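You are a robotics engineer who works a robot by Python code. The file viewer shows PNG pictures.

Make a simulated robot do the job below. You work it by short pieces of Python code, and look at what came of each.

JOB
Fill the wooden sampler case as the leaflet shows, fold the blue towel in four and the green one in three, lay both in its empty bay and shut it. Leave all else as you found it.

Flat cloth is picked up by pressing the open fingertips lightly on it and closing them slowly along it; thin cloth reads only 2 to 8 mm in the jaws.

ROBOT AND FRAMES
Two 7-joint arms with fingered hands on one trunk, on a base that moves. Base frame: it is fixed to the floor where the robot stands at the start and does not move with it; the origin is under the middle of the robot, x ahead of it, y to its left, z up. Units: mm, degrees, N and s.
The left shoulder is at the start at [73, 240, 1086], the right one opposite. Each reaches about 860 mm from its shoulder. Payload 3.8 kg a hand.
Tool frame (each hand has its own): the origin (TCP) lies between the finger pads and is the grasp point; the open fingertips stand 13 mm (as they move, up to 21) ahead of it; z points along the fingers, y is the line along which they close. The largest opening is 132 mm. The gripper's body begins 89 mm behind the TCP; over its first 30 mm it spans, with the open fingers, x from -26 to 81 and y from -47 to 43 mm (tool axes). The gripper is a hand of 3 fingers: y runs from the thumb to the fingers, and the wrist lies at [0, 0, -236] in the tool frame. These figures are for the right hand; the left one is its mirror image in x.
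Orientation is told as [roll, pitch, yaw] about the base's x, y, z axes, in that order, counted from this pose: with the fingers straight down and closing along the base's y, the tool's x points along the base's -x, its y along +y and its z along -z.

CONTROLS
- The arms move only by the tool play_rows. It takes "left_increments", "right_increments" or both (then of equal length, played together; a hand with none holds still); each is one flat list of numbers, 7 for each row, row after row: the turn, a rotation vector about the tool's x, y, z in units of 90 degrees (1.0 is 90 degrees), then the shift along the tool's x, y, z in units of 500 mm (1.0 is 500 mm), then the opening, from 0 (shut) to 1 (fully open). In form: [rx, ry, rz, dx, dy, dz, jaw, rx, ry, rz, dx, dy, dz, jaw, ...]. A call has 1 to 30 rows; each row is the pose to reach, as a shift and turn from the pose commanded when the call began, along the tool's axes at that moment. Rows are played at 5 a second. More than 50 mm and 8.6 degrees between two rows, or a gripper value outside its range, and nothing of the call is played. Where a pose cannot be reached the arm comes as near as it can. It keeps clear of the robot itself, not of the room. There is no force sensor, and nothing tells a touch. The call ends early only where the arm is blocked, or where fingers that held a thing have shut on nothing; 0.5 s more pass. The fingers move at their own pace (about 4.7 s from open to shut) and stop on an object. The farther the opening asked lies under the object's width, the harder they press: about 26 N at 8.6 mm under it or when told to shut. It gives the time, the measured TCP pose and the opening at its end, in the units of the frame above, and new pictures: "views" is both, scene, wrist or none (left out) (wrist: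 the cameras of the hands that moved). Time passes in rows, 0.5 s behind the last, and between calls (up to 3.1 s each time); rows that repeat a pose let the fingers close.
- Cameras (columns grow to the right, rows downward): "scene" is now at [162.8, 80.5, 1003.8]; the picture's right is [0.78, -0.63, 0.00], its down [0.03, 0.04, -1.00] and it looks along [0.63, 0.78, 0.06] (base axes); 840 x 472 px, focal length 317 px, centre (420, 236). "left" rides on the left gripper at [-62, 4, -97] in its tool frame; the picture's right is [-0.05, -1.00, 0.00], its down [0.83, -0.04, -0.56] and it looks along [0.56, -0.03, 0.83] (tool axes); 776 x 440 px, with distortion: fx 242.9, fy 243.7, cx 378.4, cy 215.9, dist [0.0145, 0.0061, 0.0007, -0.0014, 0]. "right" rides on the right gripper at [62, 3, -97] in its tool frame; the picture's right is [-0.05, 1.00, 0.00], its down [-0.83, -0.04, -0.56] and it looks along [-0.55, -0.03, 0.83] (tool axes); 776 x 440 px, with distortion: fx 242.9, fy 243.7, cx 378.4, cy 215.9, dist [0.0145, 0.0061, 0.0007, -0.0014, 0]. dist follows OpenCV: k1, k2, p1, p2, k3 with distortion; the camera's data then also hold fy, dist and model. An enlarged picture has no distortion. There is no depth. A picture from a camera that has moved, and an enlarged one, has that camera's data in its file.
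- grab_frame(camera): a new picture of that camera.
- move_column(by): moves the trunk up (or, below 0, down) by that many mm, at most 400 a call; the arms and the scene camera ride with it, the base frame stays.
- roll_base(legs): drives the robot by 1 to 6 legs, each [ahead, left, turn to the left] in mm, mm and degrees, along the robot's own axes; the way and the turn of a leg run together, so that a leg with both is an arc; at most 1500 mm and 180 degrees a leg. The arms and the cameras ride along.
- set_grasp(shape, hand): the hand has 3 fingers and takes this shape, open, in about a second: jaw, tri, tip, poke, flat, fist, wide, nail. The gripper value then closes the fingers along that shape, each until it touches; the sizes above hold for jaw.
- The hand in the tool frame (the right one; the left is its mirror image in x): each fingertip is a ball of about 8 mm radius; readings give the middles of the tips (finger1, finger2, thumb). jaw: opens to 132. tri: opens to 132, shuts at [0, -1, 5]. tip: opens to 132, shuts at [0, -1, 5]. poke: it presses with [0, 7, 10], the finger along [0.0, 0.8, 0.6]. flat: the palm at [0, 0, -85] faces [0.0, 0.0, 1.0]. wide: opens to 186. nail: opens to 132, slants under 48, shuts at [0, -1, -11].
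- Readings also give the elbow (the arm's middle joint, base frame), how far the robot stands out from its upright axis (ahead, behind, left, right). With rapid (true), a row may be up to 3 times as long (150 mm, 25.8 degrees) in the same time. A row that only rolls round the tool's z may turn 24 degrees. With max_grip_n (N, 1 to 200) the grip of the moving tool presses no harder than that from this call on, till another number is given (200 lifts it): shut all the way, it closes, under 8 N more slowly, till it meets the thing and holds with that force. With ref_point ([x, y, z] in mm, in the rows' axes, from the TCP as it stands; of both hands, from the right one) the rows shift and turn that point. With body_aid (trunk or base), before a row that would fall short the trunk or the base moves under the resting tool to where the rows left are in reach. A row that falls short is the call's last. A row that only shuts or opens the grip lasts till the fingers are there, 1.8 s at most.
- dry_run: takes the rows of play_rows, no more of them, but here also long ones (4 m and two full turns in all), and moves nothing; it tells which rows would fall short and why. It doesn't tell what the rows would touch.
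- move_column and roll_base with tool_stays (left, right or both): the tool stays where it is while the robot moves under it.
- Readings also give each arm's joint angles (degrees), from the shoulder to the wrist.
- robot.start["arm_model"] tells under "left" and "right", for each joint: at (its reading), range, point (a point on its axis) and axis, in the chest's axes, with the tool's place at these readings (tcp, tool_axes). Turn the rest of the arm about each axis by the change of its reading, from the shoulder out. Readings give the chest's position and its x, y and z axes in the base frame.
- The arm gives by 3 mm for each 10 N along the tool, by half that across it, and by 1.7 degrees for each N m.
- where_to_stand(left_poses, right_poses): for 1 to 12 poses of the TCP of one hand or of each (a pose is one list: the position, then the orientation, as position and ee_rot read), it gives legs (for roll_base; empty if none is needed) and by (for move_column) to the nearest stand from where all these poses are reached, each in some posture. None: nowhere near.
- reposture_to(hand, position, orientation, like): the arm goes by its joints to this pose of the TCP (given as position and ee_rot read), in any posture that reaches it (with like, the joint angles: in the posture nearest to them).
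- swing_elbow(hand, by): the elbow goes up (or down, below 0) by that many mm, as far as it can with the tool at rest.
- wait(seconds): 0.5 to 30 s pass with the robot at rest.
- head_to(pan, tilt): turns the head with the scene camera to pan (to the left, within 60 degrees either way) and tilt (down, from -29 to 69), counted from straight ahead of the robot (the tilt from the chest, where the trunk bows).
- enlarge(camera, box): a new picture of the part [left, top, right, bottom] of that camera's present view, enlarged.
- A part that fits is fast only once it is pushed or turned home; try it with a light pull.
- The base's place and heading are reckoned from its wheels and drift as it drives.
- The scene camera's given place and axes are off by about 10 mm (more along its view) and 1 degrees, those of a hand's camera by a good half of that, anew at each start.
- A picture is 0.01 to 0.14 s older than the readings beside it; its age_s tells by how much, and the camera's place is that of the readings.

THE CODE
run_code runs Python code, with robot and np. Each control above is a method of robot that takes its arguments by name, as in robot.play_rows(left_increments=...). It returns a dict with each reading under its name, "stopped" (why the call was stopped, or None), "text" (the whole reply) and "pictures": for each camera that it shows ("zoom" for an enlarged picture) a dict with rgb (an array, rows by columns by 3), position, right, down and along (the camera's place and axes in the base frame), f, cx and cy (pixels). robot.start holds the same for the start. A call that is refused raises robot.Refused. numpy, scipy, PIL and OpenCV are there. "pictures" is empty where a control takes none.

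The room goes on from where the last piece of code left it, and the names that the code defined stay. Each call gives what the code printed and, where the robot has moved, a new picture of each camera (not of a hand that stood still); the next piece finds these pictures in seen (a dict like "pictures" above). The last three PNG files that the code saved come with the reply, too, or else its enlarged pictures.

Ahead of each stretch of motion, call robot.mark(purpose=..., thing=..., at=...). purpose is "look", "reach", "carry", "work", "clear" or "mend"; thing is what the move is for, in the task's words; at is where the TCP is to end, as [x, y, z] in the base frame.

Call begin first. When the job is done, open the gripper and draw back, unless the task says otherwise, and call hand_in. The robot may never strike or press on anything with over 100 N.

Request:
begin()

```text
The code runs in /workdir/runs/start0.
time: 0.0
left_position: [319.7, 372.0, 1154.9]
left_ee_rot: [0.0, -0.3, -0.3]
left_gripper_width: 132.0
left_shape: jaw
left_fingertips: [[-11.9, 73.8, 4.0], [12.4, 73.7, 4.5], [0.0, -75.6, 4.2]]
left_joint angles: [55.0, 136.9, -4.6, 107.8, -40.2, 101.6, -65.5]
left_elbow: [50.9, 474.9, 1308.0]
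right_position: [371.2, 27.0, 1112.6]
right_ee_rot: [0.5, -0.3, 0.0]
right_gripper_width: 132.0
right_shape: jaw
right_fingertips: [[12.5, 74.6, 5.1], [-13.2, 73.6, 5.5], [0.8, -74.0, 3.7]]
right_joint angles: [144.3, 43.0, -72.9, 97.4, 123.8, -97.5, 0.3]
right_elbow: [347.0, -268.1, 1291.0]
trunk travel left (down, up): [-394.0, 88.0]
robot x, y, heading: [0.5, -0.3, 0.1]
stands out: [440.0, 280.0, 550.0, 320.0]
chest position: [35.8, -0.0, 1093.7]
chest axes: [[0.9089, 0.0, -0.4171], [0.0, 1.0, 0.0], [0.4171, 0.0, 0.9089]]
head pan, tilt: [51.0, -3.2]
at 0 s; pictures: scene, right, left
```

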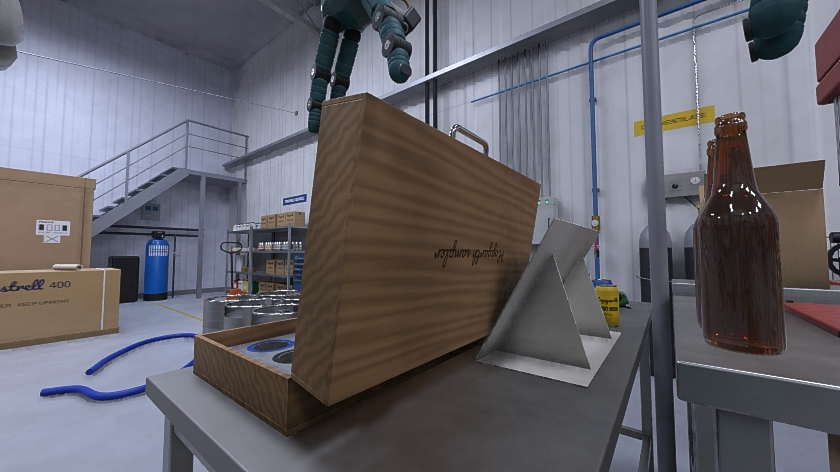

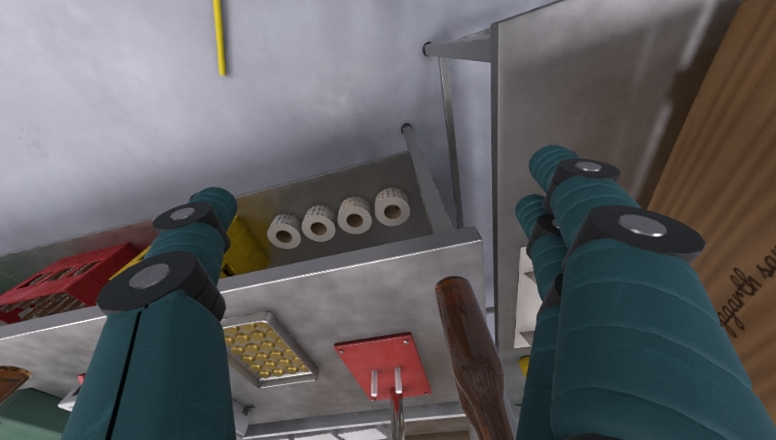

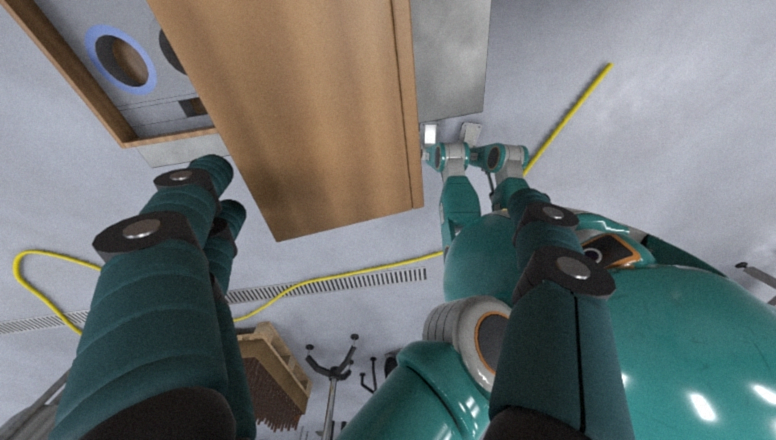

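```python
import json
for k,v in robot.start.items():
    if k=='pictures':
        for c,p in v.items():
            print(c,{kk:(vv if kk!='rgb' else vv.shape) for kk,vv in p.items()})
    else: print(k,v)
print([m for m in dir(robot) if not m.startswith('_')])
```

```text
stopped None
text time: 0.0
left_position: [319.7, 372.0, 1154.9]
left_ee_rot: [0.0, -0.3, -0.3]
left_gripper_width: 132.0
left_shape: jaw
left_fingertips: [[-11.9, 73.8, 4.0], [12.4, 73.7, 4.5], [0.0, -75.6, 4.2]]
left_joint angles: [55.0, 136.9, -4.6, 107.8, -40.2, 101.6, -65.5]
left_elbow: [50.9, 474.9, 1308.0]
right_position: [371.2, 27.0, 1112.6]
right_ee_rot: [0.5, -0.3, 0.0]
right_gripper_width: 132.0
right_shape: jaw
right_fingertips: [[12.5, 74.6, 5.1], [-13.2, 73.6, 5.5], [0.8, -74.0, 3.7]]
right_joint angles: [144.3, 43.0, -72.9, 97.4, 123.8, -97.5, 0.3]
right_elbow: [347.0, -268.1, 1291.0]
trunk travel left (down, up): [-394.0, 88.0]
robot x, y, heading: [0.5, -0.3, 0.1]
stands out: [440.0, 280.0, 550.0, 320.0]
chest position: [35.8, -0.0, 1093.7]
chest axes: [[0.9089, 0.0, -0.4171], [0.0, 1.0, 0.0], [0.4171, 0.0, 0.9089]]
head pan, tilt: [51.0, -3.2]
time 0.0
left_position [319.7, 372.0, 1154.9]
left_ee_rot [0.0, -0.3, -0.3]
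left_gripper_width 132.0
left_shape jaw
left_fingertips [[-11.9, 73.8, 4.0], [12.4, 73.7, 4.5], [0.0, -75.6, 4.2]]
left_joint angles [55.0, 136.9, -4.6, 107.8, -40.2, 101.6, -65.5]
left_elbow [50.9, 474.9, 1308.0]
right_position [371.2, 27.0, 1112.6]
right_ee_rot [0.5, -0.3, 0.0]
right_gripper_width 132.0
right_shape jaw
right_fingertips [[12.5, 74.6, 5.1], [-13.2, 73.6, 5.5], [0.8, -74.0, 3.7]]
right_joint angles [144.3, 43.0, -72.9, 97.4, 123.8, -97.5, 0.3]
right_elbow [347.0, -268.1, 1291.0]
trunk travel left (down, up) [-394.0, 88.0]
robot x, y, heading [0.5, -0.3, 0.1]
stands out [440.0, 280.0, 550.0, 320.0]
chest position [35.8, -0.0, 1093.7]
chest axes [[0.9089, 0.0, -0.4171], [0.0, 1.0, 0.0], [0.4171, 0.0, 0.9089]]
head pan, tilt [51.0, -3.2]
scene {'position': array([ 162.8,   80.5, 1003.8]), 'right': array([ 0.7777, -0.6287,  0.    ]), 'down': array([ 0.0348,  0.043 , -0.9985]), 'along': array([0.6277, 0.7765, 0.0553]), 'f': 317.1, 'cx': 420.0, 'cy': 236.0, 'age_s': 0.046, 'rgb': (472, 840, 3)}
right {'position': array([ 308.5,   29.1, 1209.2]), 'right': array([0.0517, 0.9986, 0.0082]), 'down': array([ 0.8272, -0.0474,  0.5599]), 'along': array([ 0.5595, -0.0222, -0.8285]), 'f': 242.9, 'cx': 378.4, 'cy': 215.9, 'fy': 243.7, 'dist': array([ 0.0145,  0.0061,  0.0007, -0.0014,  0.    ]), 'model': 'radial', 'age_s': 0.034, 'rgb': (440, 776, 3)}
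left {'position': array([ 382.4,  374.1, 1252.4]), 'right': array([ 0.0468, -0.9989,  0.0025]), 'down': array([-0.8337, -0.0378,  0.5509]), 'along': array([-0.5503, -0.0279, -0.8346]), 'f': 242.9, 'cx': 378.4, 'cy': 215.9, 'fy': 243.7, 'dist': array([ 0.0145,  0.0061,  0.0007, -0.0014,  0.    ]), 'model': 'radial', 'age_s': 0.026, 'rgb': (440, 776, 3)}
arm_model {'left': {'at': [55.05, 136.94, -4.58, 107.8, -40.23, 101.58, -65.49], 'range': [[-66.0, 170.0], [-23.0, 147.0], [-147.0, 147.0], [2.0, 144.0], [-164.0, 164.0], [-115.0, 115.0], [-172.0, 172.0]], 'point': [[20.0, 173.9, 0.0], [36.7, 240.3, 8.3], [-2.6, 312.4, 59.4], [-75.8, 475.0, 200.9], [-12.8, 455.2, 275.6], [133.3, 372.1, 388.3], [156.5, 372.0, 338.4]], 'axis': [[0.0, -0.9553, -0.2955], [0.5729, -0.2422, 0.783], [0.4067, -0.7454, -0.5281], [0.6636, 0.6384, -0.39], [-0.7221, 0.4105, -0.5568], [0.3805, 0.9079, 0.1759], [-0.4211, 0.0008, 0.907]], 'slides': [False, False, False, False, False, False, False], 'tcp': [232.8, 371.9, 173.9], 'tool_axes': [[-0.907, 0.0047, -0.4211], [0.0046, 1.0, 0.0013], [0.4211, -0.0008, -0.907]]}, 'right': {'at': [144.34, 43.01, -72.87, 97.4, 123.84, -97.51, 0.31], 'range': [[-66.0, 170.0], [-23.0, 147.0], [-147.0, 147.0], [2.0, 144.0], [-164.0, 164.0], [-115.0, 115.0], [-172.0, 172.0]], 'point': [[20.0, -173.9, 0.0], [31.9, -232.0, 35.3], [82.7, -251.3, 115.3], [201.2, -267.7, 309.0], [210.5, -175.6, 346.0], [197.5, 24.8, 371.2], [220.7, 25.3, 321.3]], 'axis': [[0.0, -0.9553, 0.2955], [0.8124, -0.1723, -0.557], [0.5248, -0.2001, 0.8274], [-0.8512, -0.1195, 0.511], [-0.0643, 0.9902, 0.1245], [0.9066, 0.0058, 0.4219], [0.4218, 0.0094, -0.9066]], 'slides': [False, False, False, False, False, False, False], 'tcp': [297.2, 27.0, 156.9], 'tool_axes': [[-0.9067, -0.0004, -0.4218], [-0.0044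, 1.0, 0.0083], [0.4218, 0.0094, -0.9066]]}}
['Refused', 'start']
at 0 s; pictures: none, as the robot has not moved
```

```python
from PIL import Image
import cv2
from scipy.spatial.transform import Rotation as Rot
def save(p,name,scale=1):
    im=Image.fromarray(np.asarray(p['rgb']).astype(np.uint8))
    if scale!=1: im=im.resize((int(im.width*scale),int(im.height*scale)),Image.LANCZOS)
    im.save(name)
def ray(p,u,v):
    if 'dist' in p and p.get('dist') is not None and np.any(p['dist']):
        K=np.array([[p['f'],0,p['cx']],[0,p.get('fy',p['f']),p['cy']],[0,0,1]])
        x,y=cv2.undistortPoints(np.array([[[u,v]]],dtype=np.float64),K,np.array(p['dist'],dtype=float))[0,0]
    else:
        x=(u-p['cx'])/p['f']; y=(v-p['cy'])/p.get('fy',p['f'])
    d=np.array(p['along'])+x*np.array(p['right'])+y*np.array(p['down'])
    return np.array(p['position'],float),d/np.linalg.norm(d)
def onz(p,u,v,z):
    o,d=ray(p,u,v); t=(z-o[2])/d[2]; return o+t*d
def proj(p,X):
    X=np.array(X,float)-np.array(p['position'])
    c=np.array([X@np.array(p['right']),X@np.array(p['down']),X@np.array(p['along'])])
    if 'dist' in p and p.get('dist') is not None and np.any(p['dist']):
        K=np.array([[p['f'],0,p['cx']],[0,p.get('fy',p['f']),p['cy']],[0,0,1]])
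        return cv2.projectPoints(c[None],np.zeros(3),np.zeros(3),K,np.array(p['dist'],dtype=float))[0][0,0]
    return np.array([p['cx']+p['f']*c[0]/c[2],p['cy']+p.get('fy',p['f'])*c[1]/c[2]])
def tri(obs):
    A=np.zeros((3,3));b=np.zeros(3);rs=[]
    for p,u,v in obs:
        o,d=ray(p,u,v);M=np.eye(3)-np.outer(d,d);A+=M;b+=M@o;rs.append((o,d))
    X=np.linalg.solve(A,b)
    return X,[round(float(np.linalg.norm(np.cross(X-o,d))),1) for o,d in rs]
np.set_printoptions(precision=1,suppress=True)
P0=robot.start['pictures']
print(tri([(P0['scene'],147,378),(P0['left'],153,166)]))
print(tri([(P0['scene'],195,335),(P0['left'],123,148)]))
print(tri([(P0['scene'],365,93),(P0['left'],423,207)]))
print(tri([(P0['scene'],323,103),(P0['left'],277,241)]))
robot.mark(purpose="look",thing="the table and the way round it",at=[319.7,372.0,1154.9])
r=robot.head_to(pan=60,tilt=25); S1=r['pictures']['scene']; save(S1,'s1.png')
print(r['text'])
```

```text
(array([158. , 823.9, 779.7]), [11.5, 11.5])
(array([221.2, 788.3, 851.7]), [10.1, 10.1])
(array([ 319.1,  352. , 1159.8]), [6.9, 6.9])
(array([ 301.5,  418. , 1167.4]), [7.2, 7.2])
time: 1.3
left_position: [319.7, 371.9, 1154.9]
left_ee_rot: [0.0, -0.3, -0.3]
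left_gripper_width: 132.0
left_shape: jaw
left_fingertips: [[-11.9, 73.8, 4.0], [12.4, 73.7, 4.5], [0.0, -75.6, 4.2]]
left_joint angles: [55.1, 136.9, -4.6, 107.8, -40.2, 101.6, -65.5]
left_elbow: [50.9, 474.9, 1308.0]
right_position: [371.2, 27.0, 1112.6]
right_ee_rot: [0.5, -0.3, 0.0]
right_gripper_width: 132.0
right_shape: jaw
right_fingertips: [[12.5, 74.6, 5.1], [-13.2, 73.6, 5.5], [0.8, -74.0, 3.7]]
right_joint angles: [144.3, 43.0, -72.9, 97.4, 123.8, -97.5, 0.3]
right_elbow: [347.0, -268.1, 1291.0]
trunk travel left (down, up): [-394.0, 88.0]
robot x, y, heading: [0.5, -0.3, 0.1]
stands out: [440.0, 280.0, 550.0, 320.0]
chest position: [35.8, -0.0, 1093.7]
chest axes: [[0.9089, 0.0, -0.4171], [0.0, 1.0, 0.0], [0.4171, 0.0, 0.9089]]
head pan, tilt: [45.8, 24.9]
cut short: leg 1
at 1 s; pictures: scene, s1.png
```

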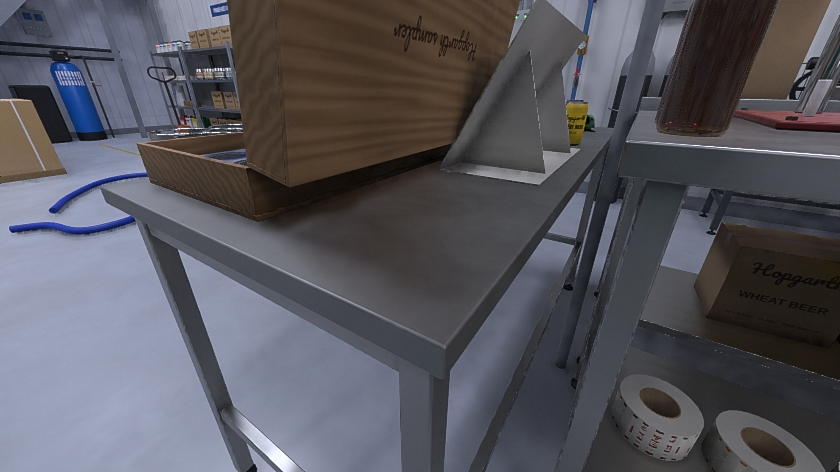

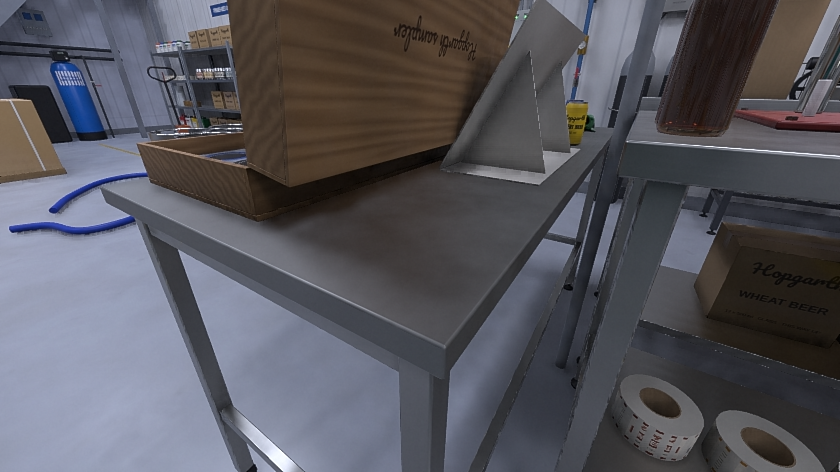

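```python
print({k:v for k,v in S1.items() if k!='rgb'})
print('corner near',tri([(S1,445,345),(P0['right'],498,22)]), tri([(S1,445,345),(P0['left'],484,112)]))
print('corner left',tri([(S1,101,188),(P0['left'],153,166)]))
for z in (800,820,850,870,900):
    print(z,onz(S1,445,345,z),onz(S1,101,188,z),onz(S1,613,128,z),onz(P0['scene'],147,378,z),onz(P0['left'],484,112,z),onz(P0['left'],153,166,z),onz(P0['right'],498,22,z))
save(P0['left'],'l0.png',2);save(P0['right'],'r0.png',2)
```

```text
{'position': array([171.4,  75.9, 951.4]), 'right': array([ 0.7, -0.7,  0. ]), 'down': array([-0.3, -0.3, -0.9]), 'along': array([ 0.6,  0.7, -0.4]), 'f': 317.1, 'cx': 420.0, 'cy': 236.0, 'age_s': 0.047}
corner near (array([289.8, 182.7, 803.9]), [6.8, 6.8]) (array([304. , 183.2, 789.2]), [2.9, 2.9])
corner left (array([161. , 809.6, 795.4]), [15.2, 15.2])
800 [292.9 177.6 800. ] [147.2 822.2 800. ] [1753.5  522.2  800. ] [149.1 775.9 800. ] [307.9 185.6 800. ] [179.6 797.8 800. ] [287.6 191.3 800. ]
820 [276.8 164.2 820. ] [150.4 723.6 820. ] [1544.5  463.3  820. ] [150.5 707.7 820. ] [311.1 194.  820. ] [188.6 779.1 820. ] [288.6 183.3 820. ]
850 [252.8 144.  850. ] [155.2 575.7 850. ] [1231.   374.8  850. ] [152.5 605.3 850. ] [316.1 206.5 850. ] [202. 751. 850.] [290.1 171.4 850. ]
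870 [236.7 130.6 870. ] [158.4 477.1 870. ] [1022.   315.9  870. ] [153.8 537.1 870. ] [319.4 214.8 870. ] [211.  732.3 870. ] [291.1 163.5 870. ]
900 [212.6 110.4 900. ] [163.2 329.3 900. ] [708.5 227.4 900. ] [155.8 434.7 900. ] [324.3 227.3 900. ] [224.4 704.2 900. ] [292.7 151.6 900. ]
at 1 s; pictures: l0.png, r0.png
```

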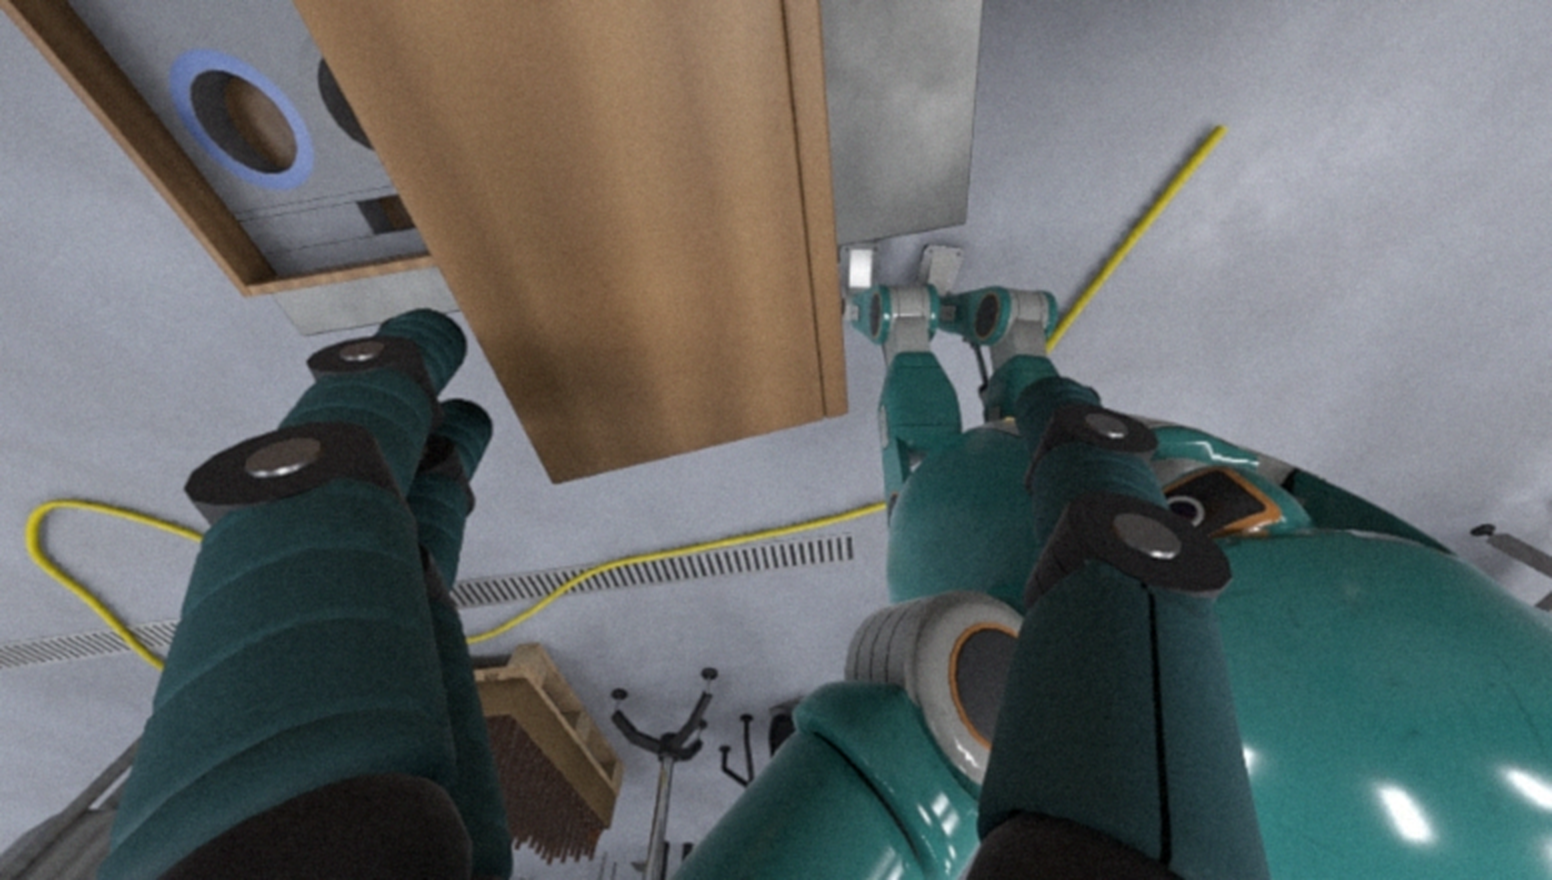

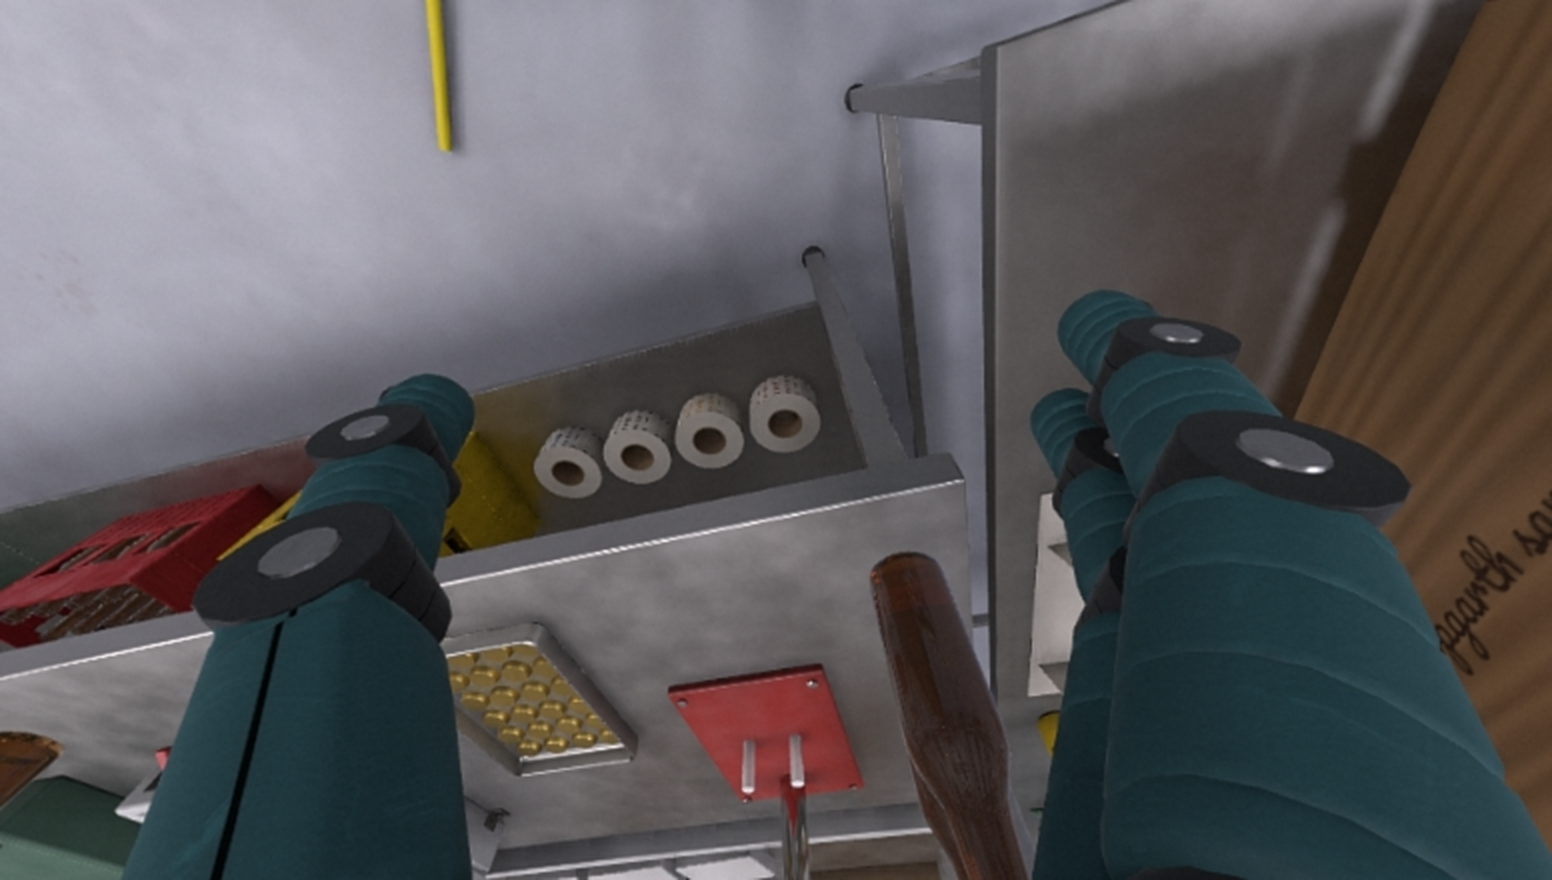

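```python
L=P0['left']
for n,(u,v,z) in dict(pallet=(268,323,140),pallet2=(310,385,140),stand=(355,338,0),stand2=(309,347,0),st3=(373,358,0),drain=(425,274,0),drain2=(0,328,0),hose=(20,255,0),rightfoot=(741,265,0),leftthing=(65,375,0)).items():
    print(n,onz(L,u,v,z))
for n,(u,v,z) in dict(carton=(65,172,0),carton2=(0,182,0),bluehose=(10,230,0),bluehose2=(52,210,0),bluehose3=(135,219,0),tank=(90,140,0),stand=(443,170,797),stand2=(540,184,797),stand3=(580,150,797),can=(577,144,797),case=(255,221,797),case2=(150,181,797)).items():
    print(n,onz(S1,u,v,z))
z=robot.enlarge(camera='scene',box=[420,0,700,200]); save(z['pictures']['zoom'],'z.png')
```

```text
pallet [-1362.2  1130.8   140. ]
pallet2 [-2376.6   917.5   140. ]
stand [-1786.1   482.8     0. ]
stand2 [-1950.6   917.      0. ]
st3 [-2129.5   305.6     0. ]
drain [-935.6  -32.9    0. ]
drain2 [-1646.1  3300.3     0. ]
hose [-846.8 2628.4    0. ]
rightfoot [ -725.2 -2135.5     0. ]
leftthing [-2449.5  3323.9     0. ]
carton [-276.8 6046.     0. ]
carton2 [-787.1 5880.8   -0. ]
bluehose [-512.2 3746.3    0. ]
bluehose2 [-313.4 4151.5    0. ]
bluehose3 [ 178.9 3381.5    0. ]
tank [   3.1 9626.5    0. ]
stand [667.3 517.3 797. ]
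stand2 [711.5 323.8 797. ]
stand3 [1119.8  412.7  797. ]
can [1221.9  461.4  797. ]
case [282.8 495.7 797. ]
case2 [213.6 835.6 797. ]
at 1 s; pictures: z.png
```

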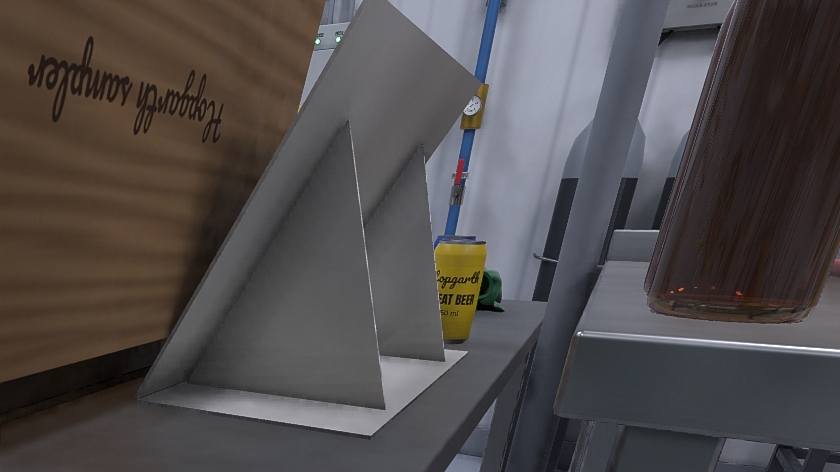

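```python
def brief(r):
    for k in ('stopped','time','left_position','left_ee_rot','left_gripper_width','right_position','right_ee_rot','right_gripper_width','robot x, y, heading','chest position','trunk travel left (down, up)','head pan, tilt'):
        if k in r and r[k] is not None: print(k,r[k],end=' | ')
    print()
robot.mark(purpose="reach",thing="the front of the table with the sampler case",at=[1080,1300,1235])
r=robot.move_column(by=85); print(r['text'])
```

```text
time: 3.0
left_position: [322.8, 371.8, 1238.8]
left_ee_rot: [0.0, 0.1, -0.4]
left_gripper_width: 132.0
left_shape: jaw
left_fingertips: [[-11.9, 73.8, 4.0], [12.4, 73.7, 4.5], [0.0, -75.6, 4.2]]
left_joint angles: [9.5, 134.5, 19.4, 98.5, -42.5, 98.4, -67.8]
left_elbow: [44.0, 465.0, 1410.0]
right_position: [374.0, 26.9, 1195.0]
right_ee_rot: [0.5, 0.2, -0.1]
right_gripper_width: 132.0
right_shape: jaw
right_fingertips: [[12.5, 74.6, 5.1], [-13.2, 73.6, 5.5], [0.8, -74.0, 3.7]]
right_joint angles: [111.9, 30.4, -51.8, 87.6, 107.1, -113.2, -1.8]
right_elbow: [334.9, -243.2, 1304.1]
trunk travel left (down, up): [-479.0, 3.0]
robot x, y, heading: [0.6, -0.3, 0.1]
stands out: [430.0, 280.0, 540.0, 320.0]
chest position: [-12.1, 0.3, 1180.6]
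chest axes: [[0.9898, -0.0002, -0.1426], [0.0002, 1.0, -0.0003], [0.1426, 0.0002, 0.9898]]
head pan, tilt: [45.8, 24.9]
at 3 s; pictures: scene, right, left
```

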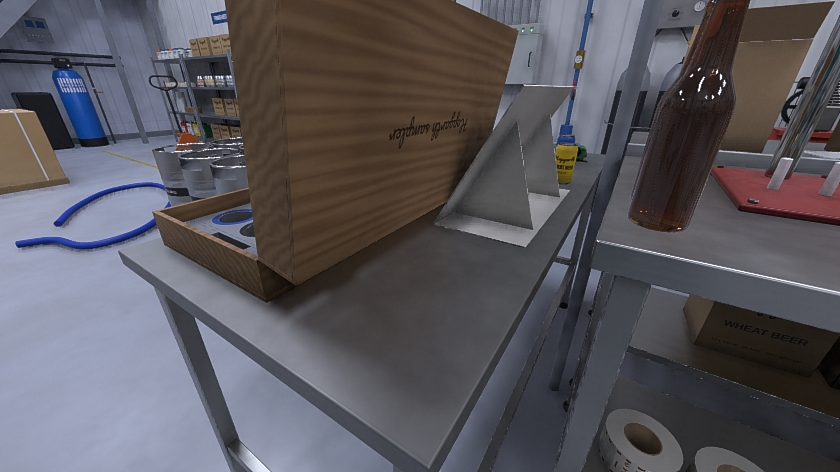

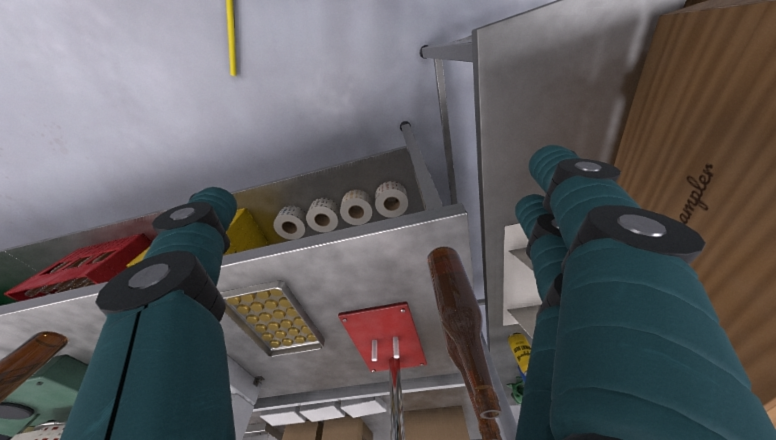

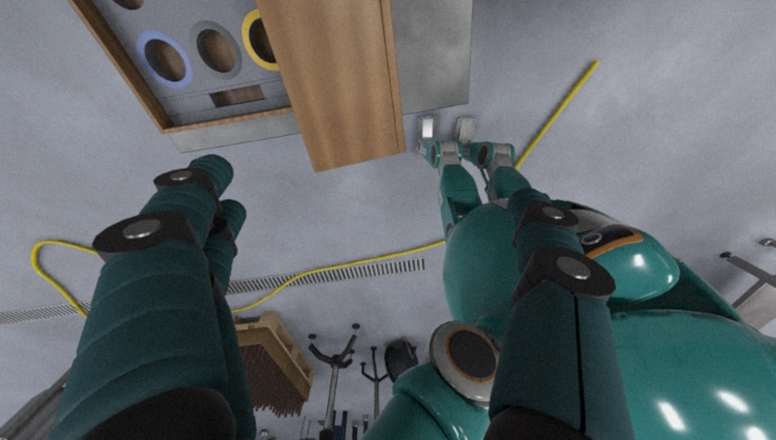

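```python
S2=seen['scene']; L2=seen['left']; R2=seen['right']
r=robot.roll_base(legs=[[-330,200,0],[0,620,0],[0,672,-77],[-20,680,0]]); brief(r)
r=robot.head_to(pan=0,tilt=25); brief(r)
```

```text
time 22.9 | left_position [1149.1, 1262.6, 1240.1] | left_ee_rot [0.0, -0.2, -77.0] | left_gripper_width 132.0 | right_position [825.4, 1133.7, 1197.2] | right_ee_rot [0.5, -0.1, -76.7] | right_gripper_width 132.0 | robot x, y, heading [713.0, 1491.6, -76.8] | chest position [710.5, 1502.6, 1180.6] | trunk travel left (down, up) [-478.0, 4.0] | head pan, tilt [45.8, 24.9] | 
time 24.4 | left_position [1149.6, 1262.7, 1240.0] | left_ee_rot [0.0, -0.2, -77.0] | left_gripper_width 132.0 | right_position [825.9, 1133.8, 1197.2] | right_ee_rot [0.5, -0.1, -76.8] | right_gripper_width 132.0 | robot x, y, heading [713.1, 1491.6, -76.8] | chest position [711.0, 1502.7, 1180.6] | trunk travel left (down, up) [-478.0, 4.0] | head pan, tilt [-0.1, 25.0] |
at 24 s; pictures: scene, right, left
```

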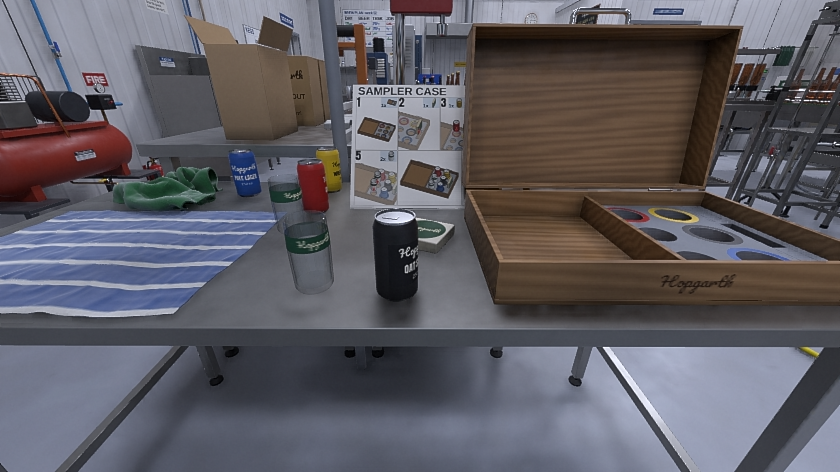

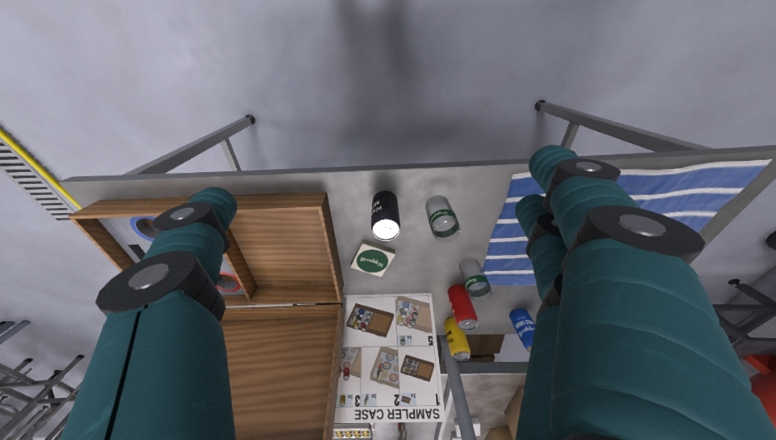

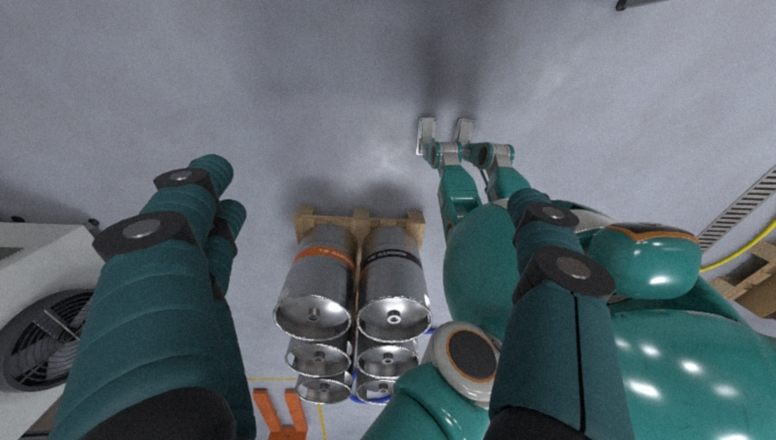

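```python
S3=seen['scene']; L3=seen['left']; R3=seen['right']
def zoom(cam,box,name):
    z=robot.enlarge(camera=cam,box=box)['pictures']['zoom']; save(z,name); return z
Z1=zoom('scene',[320,80,500,215],'z1.png')
Z2=zoom('scene',[460,170,840,320],'z2.png')
Z3=zoom('scene',[100,135,470,320],'z3.png')
```

```text
at 24 s; pictures: z1.png, z2.png, z3.png
```

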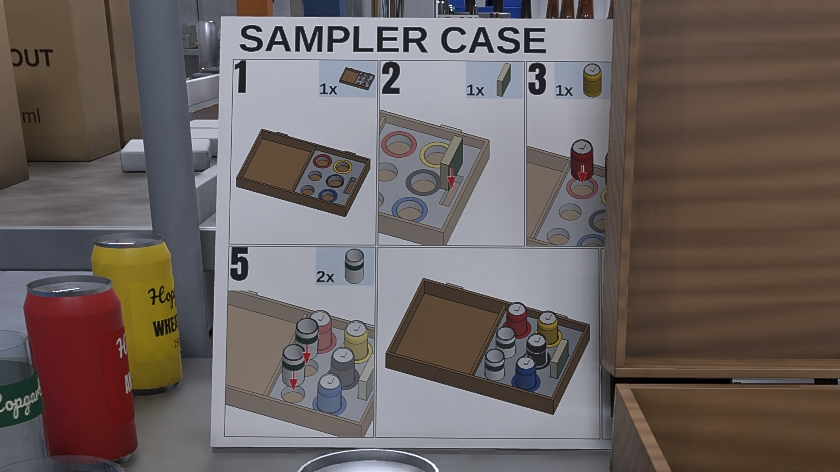

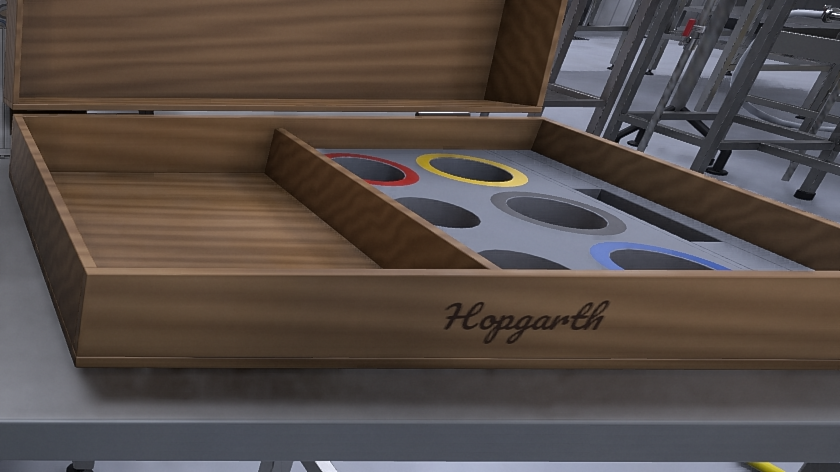

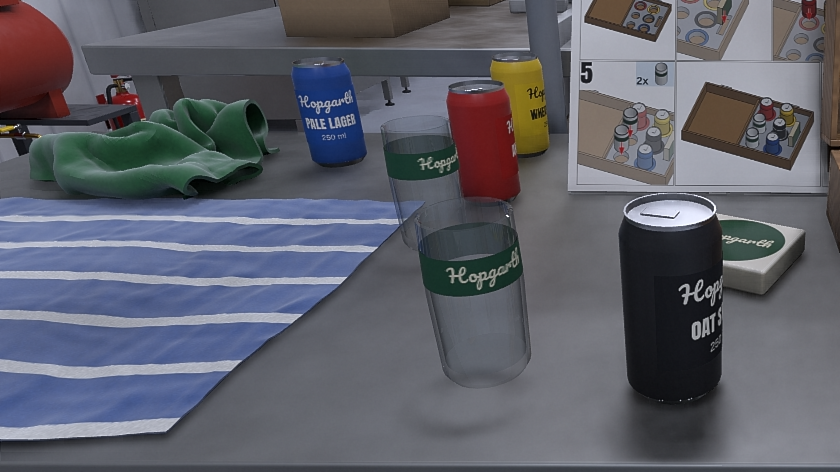

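```python
Z4=zoom('right',[320,160,560,370],'z1.png')
Z5=zoom('right',[50,150,350,330],'z2.png')
Z6=zoom('scene',[0,150,300,330],'z3.png')
for z in (Z4,Z5,Z6): print({k:(v if k!='rgb' else v.shape) for k,v in z.items()})
```

```text
{'position': array([ 814.2, 1194.8, 1294.3]), 'right': array([1. , 0.2, 0. ]), 'down': array([ 0.1, -0.8,  0.6]), 'along': array([ 0.1, -0.5, -0.8]), 'f': 516.7, 'cx': 258.1, 'cy': 118.5, 'age_s': 0.024, 'rgb': (443, 776, 3)}
{'position': array([ 814.2, 1194.8, 1294.3]), 'right': array([1. , 0.2, 0. ]), 'down': array([ 0.1, -0.8,  0.6]), 'along': array([ 0.1, -0.5, -0.8]), 'f': 601.3, 'cx': 811.0, 'cy': 162.3, 'age_s': 0.024, 'rgb': (443, 776, 3)}
{'position': array([ 763.3, 1280.3, 1065.1]), 'right': array([-1. , -0.2,  0. ]), 'down': array([-0.1,  0.4, -0.9]), 'along': array([ 0.2, -0.9, -0.4]), 'f': 831.6, 'cx': 1101.3, 'cy': 225.5, 'age_s': 0.036, 'rgb': (472, 840, 3)}
at 24 s; pictures: z1.png, z2.png, z3.png
```

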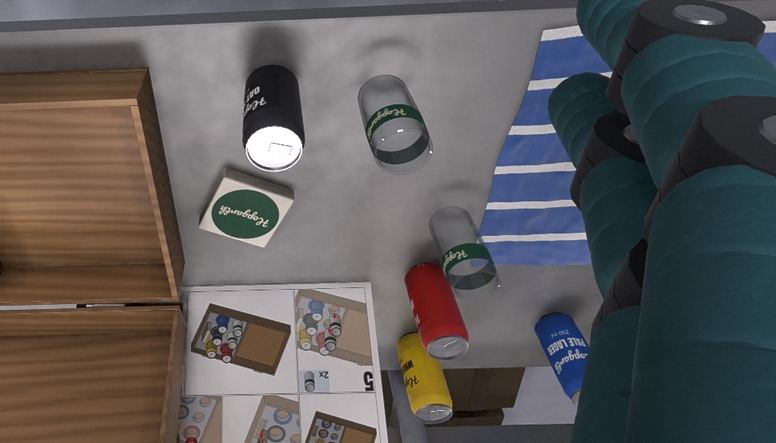

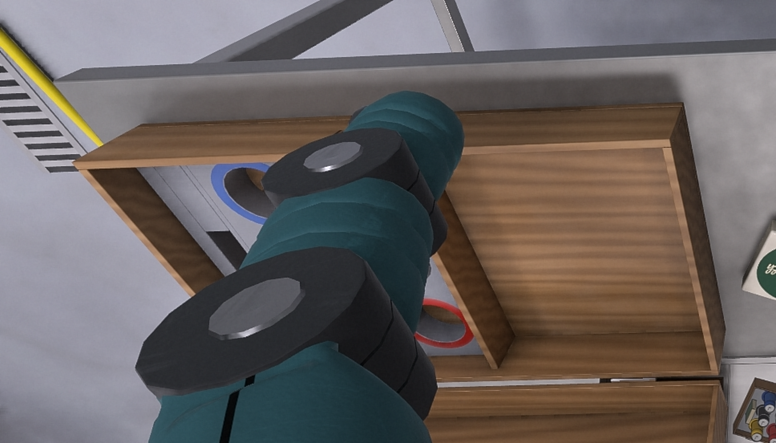

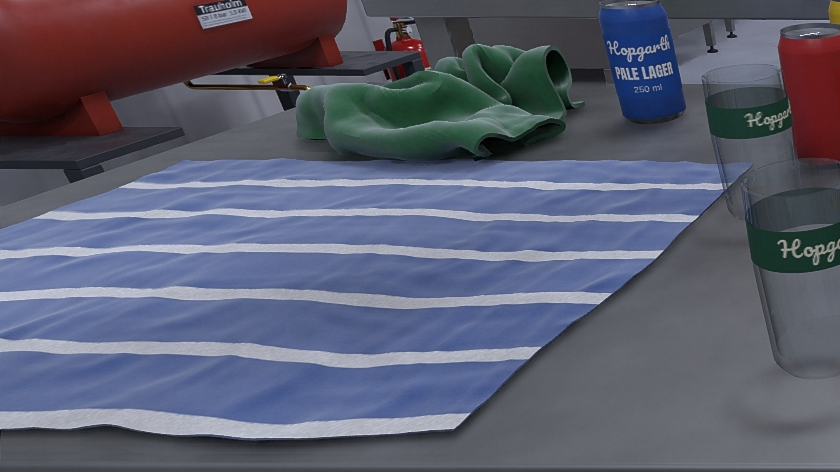

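```python
H0=np.radians(-76.8); O0=np.array([713.,1491.6,0])
RW=Rot.from_euler('z',H0).as_matrix()
def W(p): return RW.T@(np.array(p,float)-O0)
def B(p): return RW@np.array(p,float)+O0
def triW(obs):
    X,e=tri(obs); return W(X),e
def onW(p,u,v,z): return W(onz(p,u,v,z))
print('case FL top',triW([(Z2,88,273),(Z4,138,104)]))
print('case FL bot',triW([(Z2,77,365),(Z4,148,68)]))
print('case BL top',triW([(Z2,13,116),(Z4,180,300)]))
print('divider back top',triW([(Z2,278,128),(Z5,494,367)]))
print('black top',triW([(Z3,670,208),(Z4,274,148)]))
print('red top',triW([(Z3,478,86),(Z4,449,347)]))
print('yellow top',triW([(Z3,514,56),(Z4,434,413)]))
print('glass1 top',triW([(Z3,463,215),(Z4,402,149)]))
print('glass2 top',triW([(Z3,417,125),(Z4,471,277)]))
print('towel FR',triW([(Z3,166,432),(Z4,543,30)]))
print('leaflet BL',triW([(Z3,569,191),(Z4,370,283)]))
print('coaster top near',triW([(Z3,763,274),(Z4,224,178)]))
print('coaster top right',triW([(Z3,806,231),(Z4,198,228)]))
for z in (790,797,805):
    print(z)
    for n,(p,u,v) in dict(towelFR=(Z3,166,432),towelFR2=(Z4,543,30),towelBR=(Z6,753,164),towelBL=(Z6,185,160),towelFL=(R3,773,159),towelBL2=(R3,706,230),tabFL=(R3,775,152),tabFR=(Z5,55,81),tabedge=(S3,420,330),tabedge2=(S3,0,330),tabedge3=(S3,839,333),tabBL=(Z6,400,85),tabB=(Z4,480,367),green1=(Z6,298,135),green2=(Z6,480,158),green3=(Z6,585,105),blue=(Z3,338,160)).items(): print('  ',n,onW(p,u,v,z))
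```

```text
case FL top (array([ 580.6, -101. ,  858.1]), [2.6, 2.6])
case FL bot (array([573.2, -99.6, 796.7]), [2.2, 2.2])
case BL top (array([882.6, -97.5, 863.1]), [0.6, 0.6])
divider back top (array([ 861.7, -349.8,  857.7]), [0.3, 0.3])
black top (array([599.4,  33.8, 916.3]), [0.6, 0.6])
red top (array([924.8, 244. , 917.5]), [0.4, 0.4])
yellow top (array([1081.7,  248.3,  920. ]), [2.7, 2.7])
glass1 top (array([615.1, 156.6, 906. ]), [1.2, 1.2])
glass2 top (array([796.6, 252.4, 912.6]), [2.4, 2.4])
towel FR (array([551.2, 323.3, 796.8]), [1.6, 1.6])
leaflet BL (array([940.4, 168.1, 803.2]), [1.0, 1.0])
coaster top near (array([717.9, -26.8, 815.4]), [0.3, 0.3])
coaster top right (array([798.5, -67.8, 817.3]), [0.5, 0.5])
790
   towelFR [559. 333. 790.]
   towelFR2 [555.4 326.  790. ]
   towelBR [941.7 325.4 790. ]
   towelBL [951.7 864.1 790. ]
   towelFL [555.6 846.5 790. ]
   towelBL2 [741.3 849.  790. ]
   tabFL [540.3 837.6 790. ]
   tabFR [ 521.4 -666.5  790. ]
   tabedge [527.9   1.1 790. ]
   tabedge2 [527.3 528.  790. ]
   tabedge3 [ 523.1 -518.2  790. ]
   tabBL [1213.5  862.   790. ]
   tabB [1196.8  379.4  790. ]
   green1 [1024.3  821.3  790. ]
   green2 [957.4 590.  790. ]
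   green3 [1129.6  587.7  790. ]
   blue [1090.6  491.8  790. ]
797
   towelFR [550.3 324.6 797. ]
   towelFR2 [552.  321.9 797. ]
   towelBR [923.3 317.1 797. ]
   towelBL [933.  842.1 797. ]
   towelFL [552.2 835.2 797. ]
   towelBL2 [735.3 837.6 797. ]
   tabFL [537.1 826.4 797. ]
   tabFR [ 518.5 -656.8  797. ]
   tabedge [520.    1.1 797. ]
   tabedge2 [519.4 514.6 797. ]
   tabedge3 [ 515.3 -505.   797. ]
   tabBL [1188.1  840.1  797. ]
   tabB [1184.5  374.6  797. ]
   green1 [1003.8  800.4  797. ]
   green2 [938.6 575.  797. ]
   green3 [1106.4  572.7  797. ]
   blue [1068.4  479.3  797. ]
805
   towelFR [540.3 314.9 805. ]
   towelFR2 [548.1 317.2 805. ]
   towelBR [902.2 307.7 805. ]
   towelBL [911.6 817.  805. ]
   towelFL [548.4 822.2 805. ]
   towelBL2 [728.5 824.6 805. ]
   tabFL [533.5 813.6 805. ]
   tabFR [ 515.1 -645.8  805. ]
   tabedge [510.9   1.  805. ]
   tabedge2 [510.4 499.3 805. ]
   tabedge3 [ 506.4 -489.9  805. ]
   tabBL [1159.1  815.   805. ]
   tabB [1170.5  369.   805. ]
   green1 [980.3 776.6 805. ]
   green2 [917.  557.9 805. ]
   green3 [1079.9  555.6  805. ]
   blue [1043.  465.  805.]
at 24 s; pictures: none, as the robot has not moved
```

```python
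for z in (830,838,845):
    print(z)
    for n,(p,u,v) in dict(red=(Z2,362,169),yel=(Z2,470,170),gl_b=(Z2,432,212),blk=(Z2,558,213),slotBL=(Z2,574,189),slotBR=(Z2,600,189),slotFL=(Z2,688,241),slotFR=(Z2,724,241),yelL=(Z2,428,160),yelR=(Z2,513,179),insBR=(Z2,531,149),redR=(Z5,440,323),
       L_blue=(L2,163,59),L_blk=(L2,216,49),L_s1=(L2,209,93),L_s2=(L2,260,84),L_s3=(L2,263,98),L_s4=(L2,216,108)).items(): print('  ',n,onW(p,u,v,z))
print('caseBR',onW(Z2,541,117,859),'caseFR',onW(Z5,74,161,859),onW(L2,163,131,859))
print('red',triW([(Z2,362,169),(Z5,440,323)]))
save(L2,'l.png',2)
try:
    d=robot.dry_run(right_increments=[0,0,0,0,0,0.1,1]); print(d)
except Exception as e: print(e)
```

```text
830
   red [ 824.8 -416.   830. ]
   yel [ 822.3 -514.2  830. ]
   gl_b [ 729.3 -416.7  830. ]
   blk [ 727.5 -516.4  830. ]
   slotBL [ 777.1 -571.5  830. ]
   slotBR [ 777.2 -594.   830. ]
   slotFL [ 678.3 -571.   830. ]
   slotFR [ 678.3 -597.6  830. ]
   yelL [ 848.7 -493.   830. ]
   yelR [ 800.2 -536.7  830. ]
   insBR [ 880.1 -616.7  830. ]
   redR [ 817.  -407.9  830. ]
   L_blue [ 649.2 -519.8  830. ]
   L_blk [ 745.  -521.6  830. ]
   L_s1 [ 695.1 -579.9  830. ]
   L_s2 [ 793.6 -582.4  830. ]
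   L_s3 [ 788.6 -604.8  830. ]
   L_s4 [ 693.3 -605.4  830. ]
838
   red [ 804.1 -401.8  838. ]
   yel [ 801.7 -496.7  838. ]
   gl_b [ 711.9 -402.5  838. ]
   blk [ 710.2 -498.8  838. ]
   slotBL [ 758.1 -552.1  838. ]
   slotBR [ 758.1 -573.8  838. ]
   slotFL [ 662.6 -551.6  838. ]
   slotFR [ 662.6 -577.2  838. ]
   yelL [ 827.2 -476.2  838. ]
   yelR [ 780.3 -518.4  838. ]
   insBR [ 857.6 -595.7  838. ]
   redR [ 808.3 -400.4  838. ]
   L_blue [ 654.9 -520.7  838. ]
   L_blk [ 749.2 -522.5  838. ]
   L_s1 [ 700.1 -579.8  838. ]
   L_s2 [ 797.1 -582.3  838. ]
   L_s3 [ 792.1 -604.3  838. ]
   L_s4 [ 698.4 -604.9  838. ]
845
   red [ 786.  -389.4  845. ]
   yel [ 783.7 -481.4  845. ]
   gl_b [ 696.7 -390.1  845. ]
   blk [ 695.  -483.4  845. ]
   slotBL [ 741.4 -535.   845. ]
   slotBR [ 741.4 -556.1  845. ]
   slotFL [ 648.9 -534.6  845. ]
   slotFR [ 648.9 -559.4  845. ]
   yelL [ 808.4 -461.5  845. ]
   yelR [ 763.  -502.4  845. ]
   insBR [ 837.8 -577.3  845. ]
   redR [ 800.7 -393.8  845. ]
   L_blue [ 660.  -521.4  845. ]
   L_blk [ 753.  -523.2  845. ]
   L_s1 [ 704.5 -579.7  845. ]
   L_s2 [ 800.2 -582.2  845. ]
   L_s3 [ 795.2 -603.9  845. ]
   L_s4 [ 702.8 -604.5  845. ]
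caseBR [ 893.4 -626.5  859. ] caseFR [ 566.4 -611.3  859. ] [ 593.4 -623.4  859. ]
red (array([ 811.3, -404.9,  835. ]), [1.6, 1.6])
{'stopped': None, 'text': 'every row is in reach\nright fingertips at the last pose, as now bent (base frame): [[896.0, 1162.0, 1143.0], [901.0, 1139.0, 1143.0], [753.0, 1116.0, 1143.0]]', 'every row is in reach': '', 'right fingertips at the last pose, as now bent (base frame)': [[896.0, 1162.0, 1143.0], [901.0, 1139.0, 1143.0], [753.0, 1116.0, 1143.0]], 'pictures': {}}
at 24 s; pictures: scene, l.png
```

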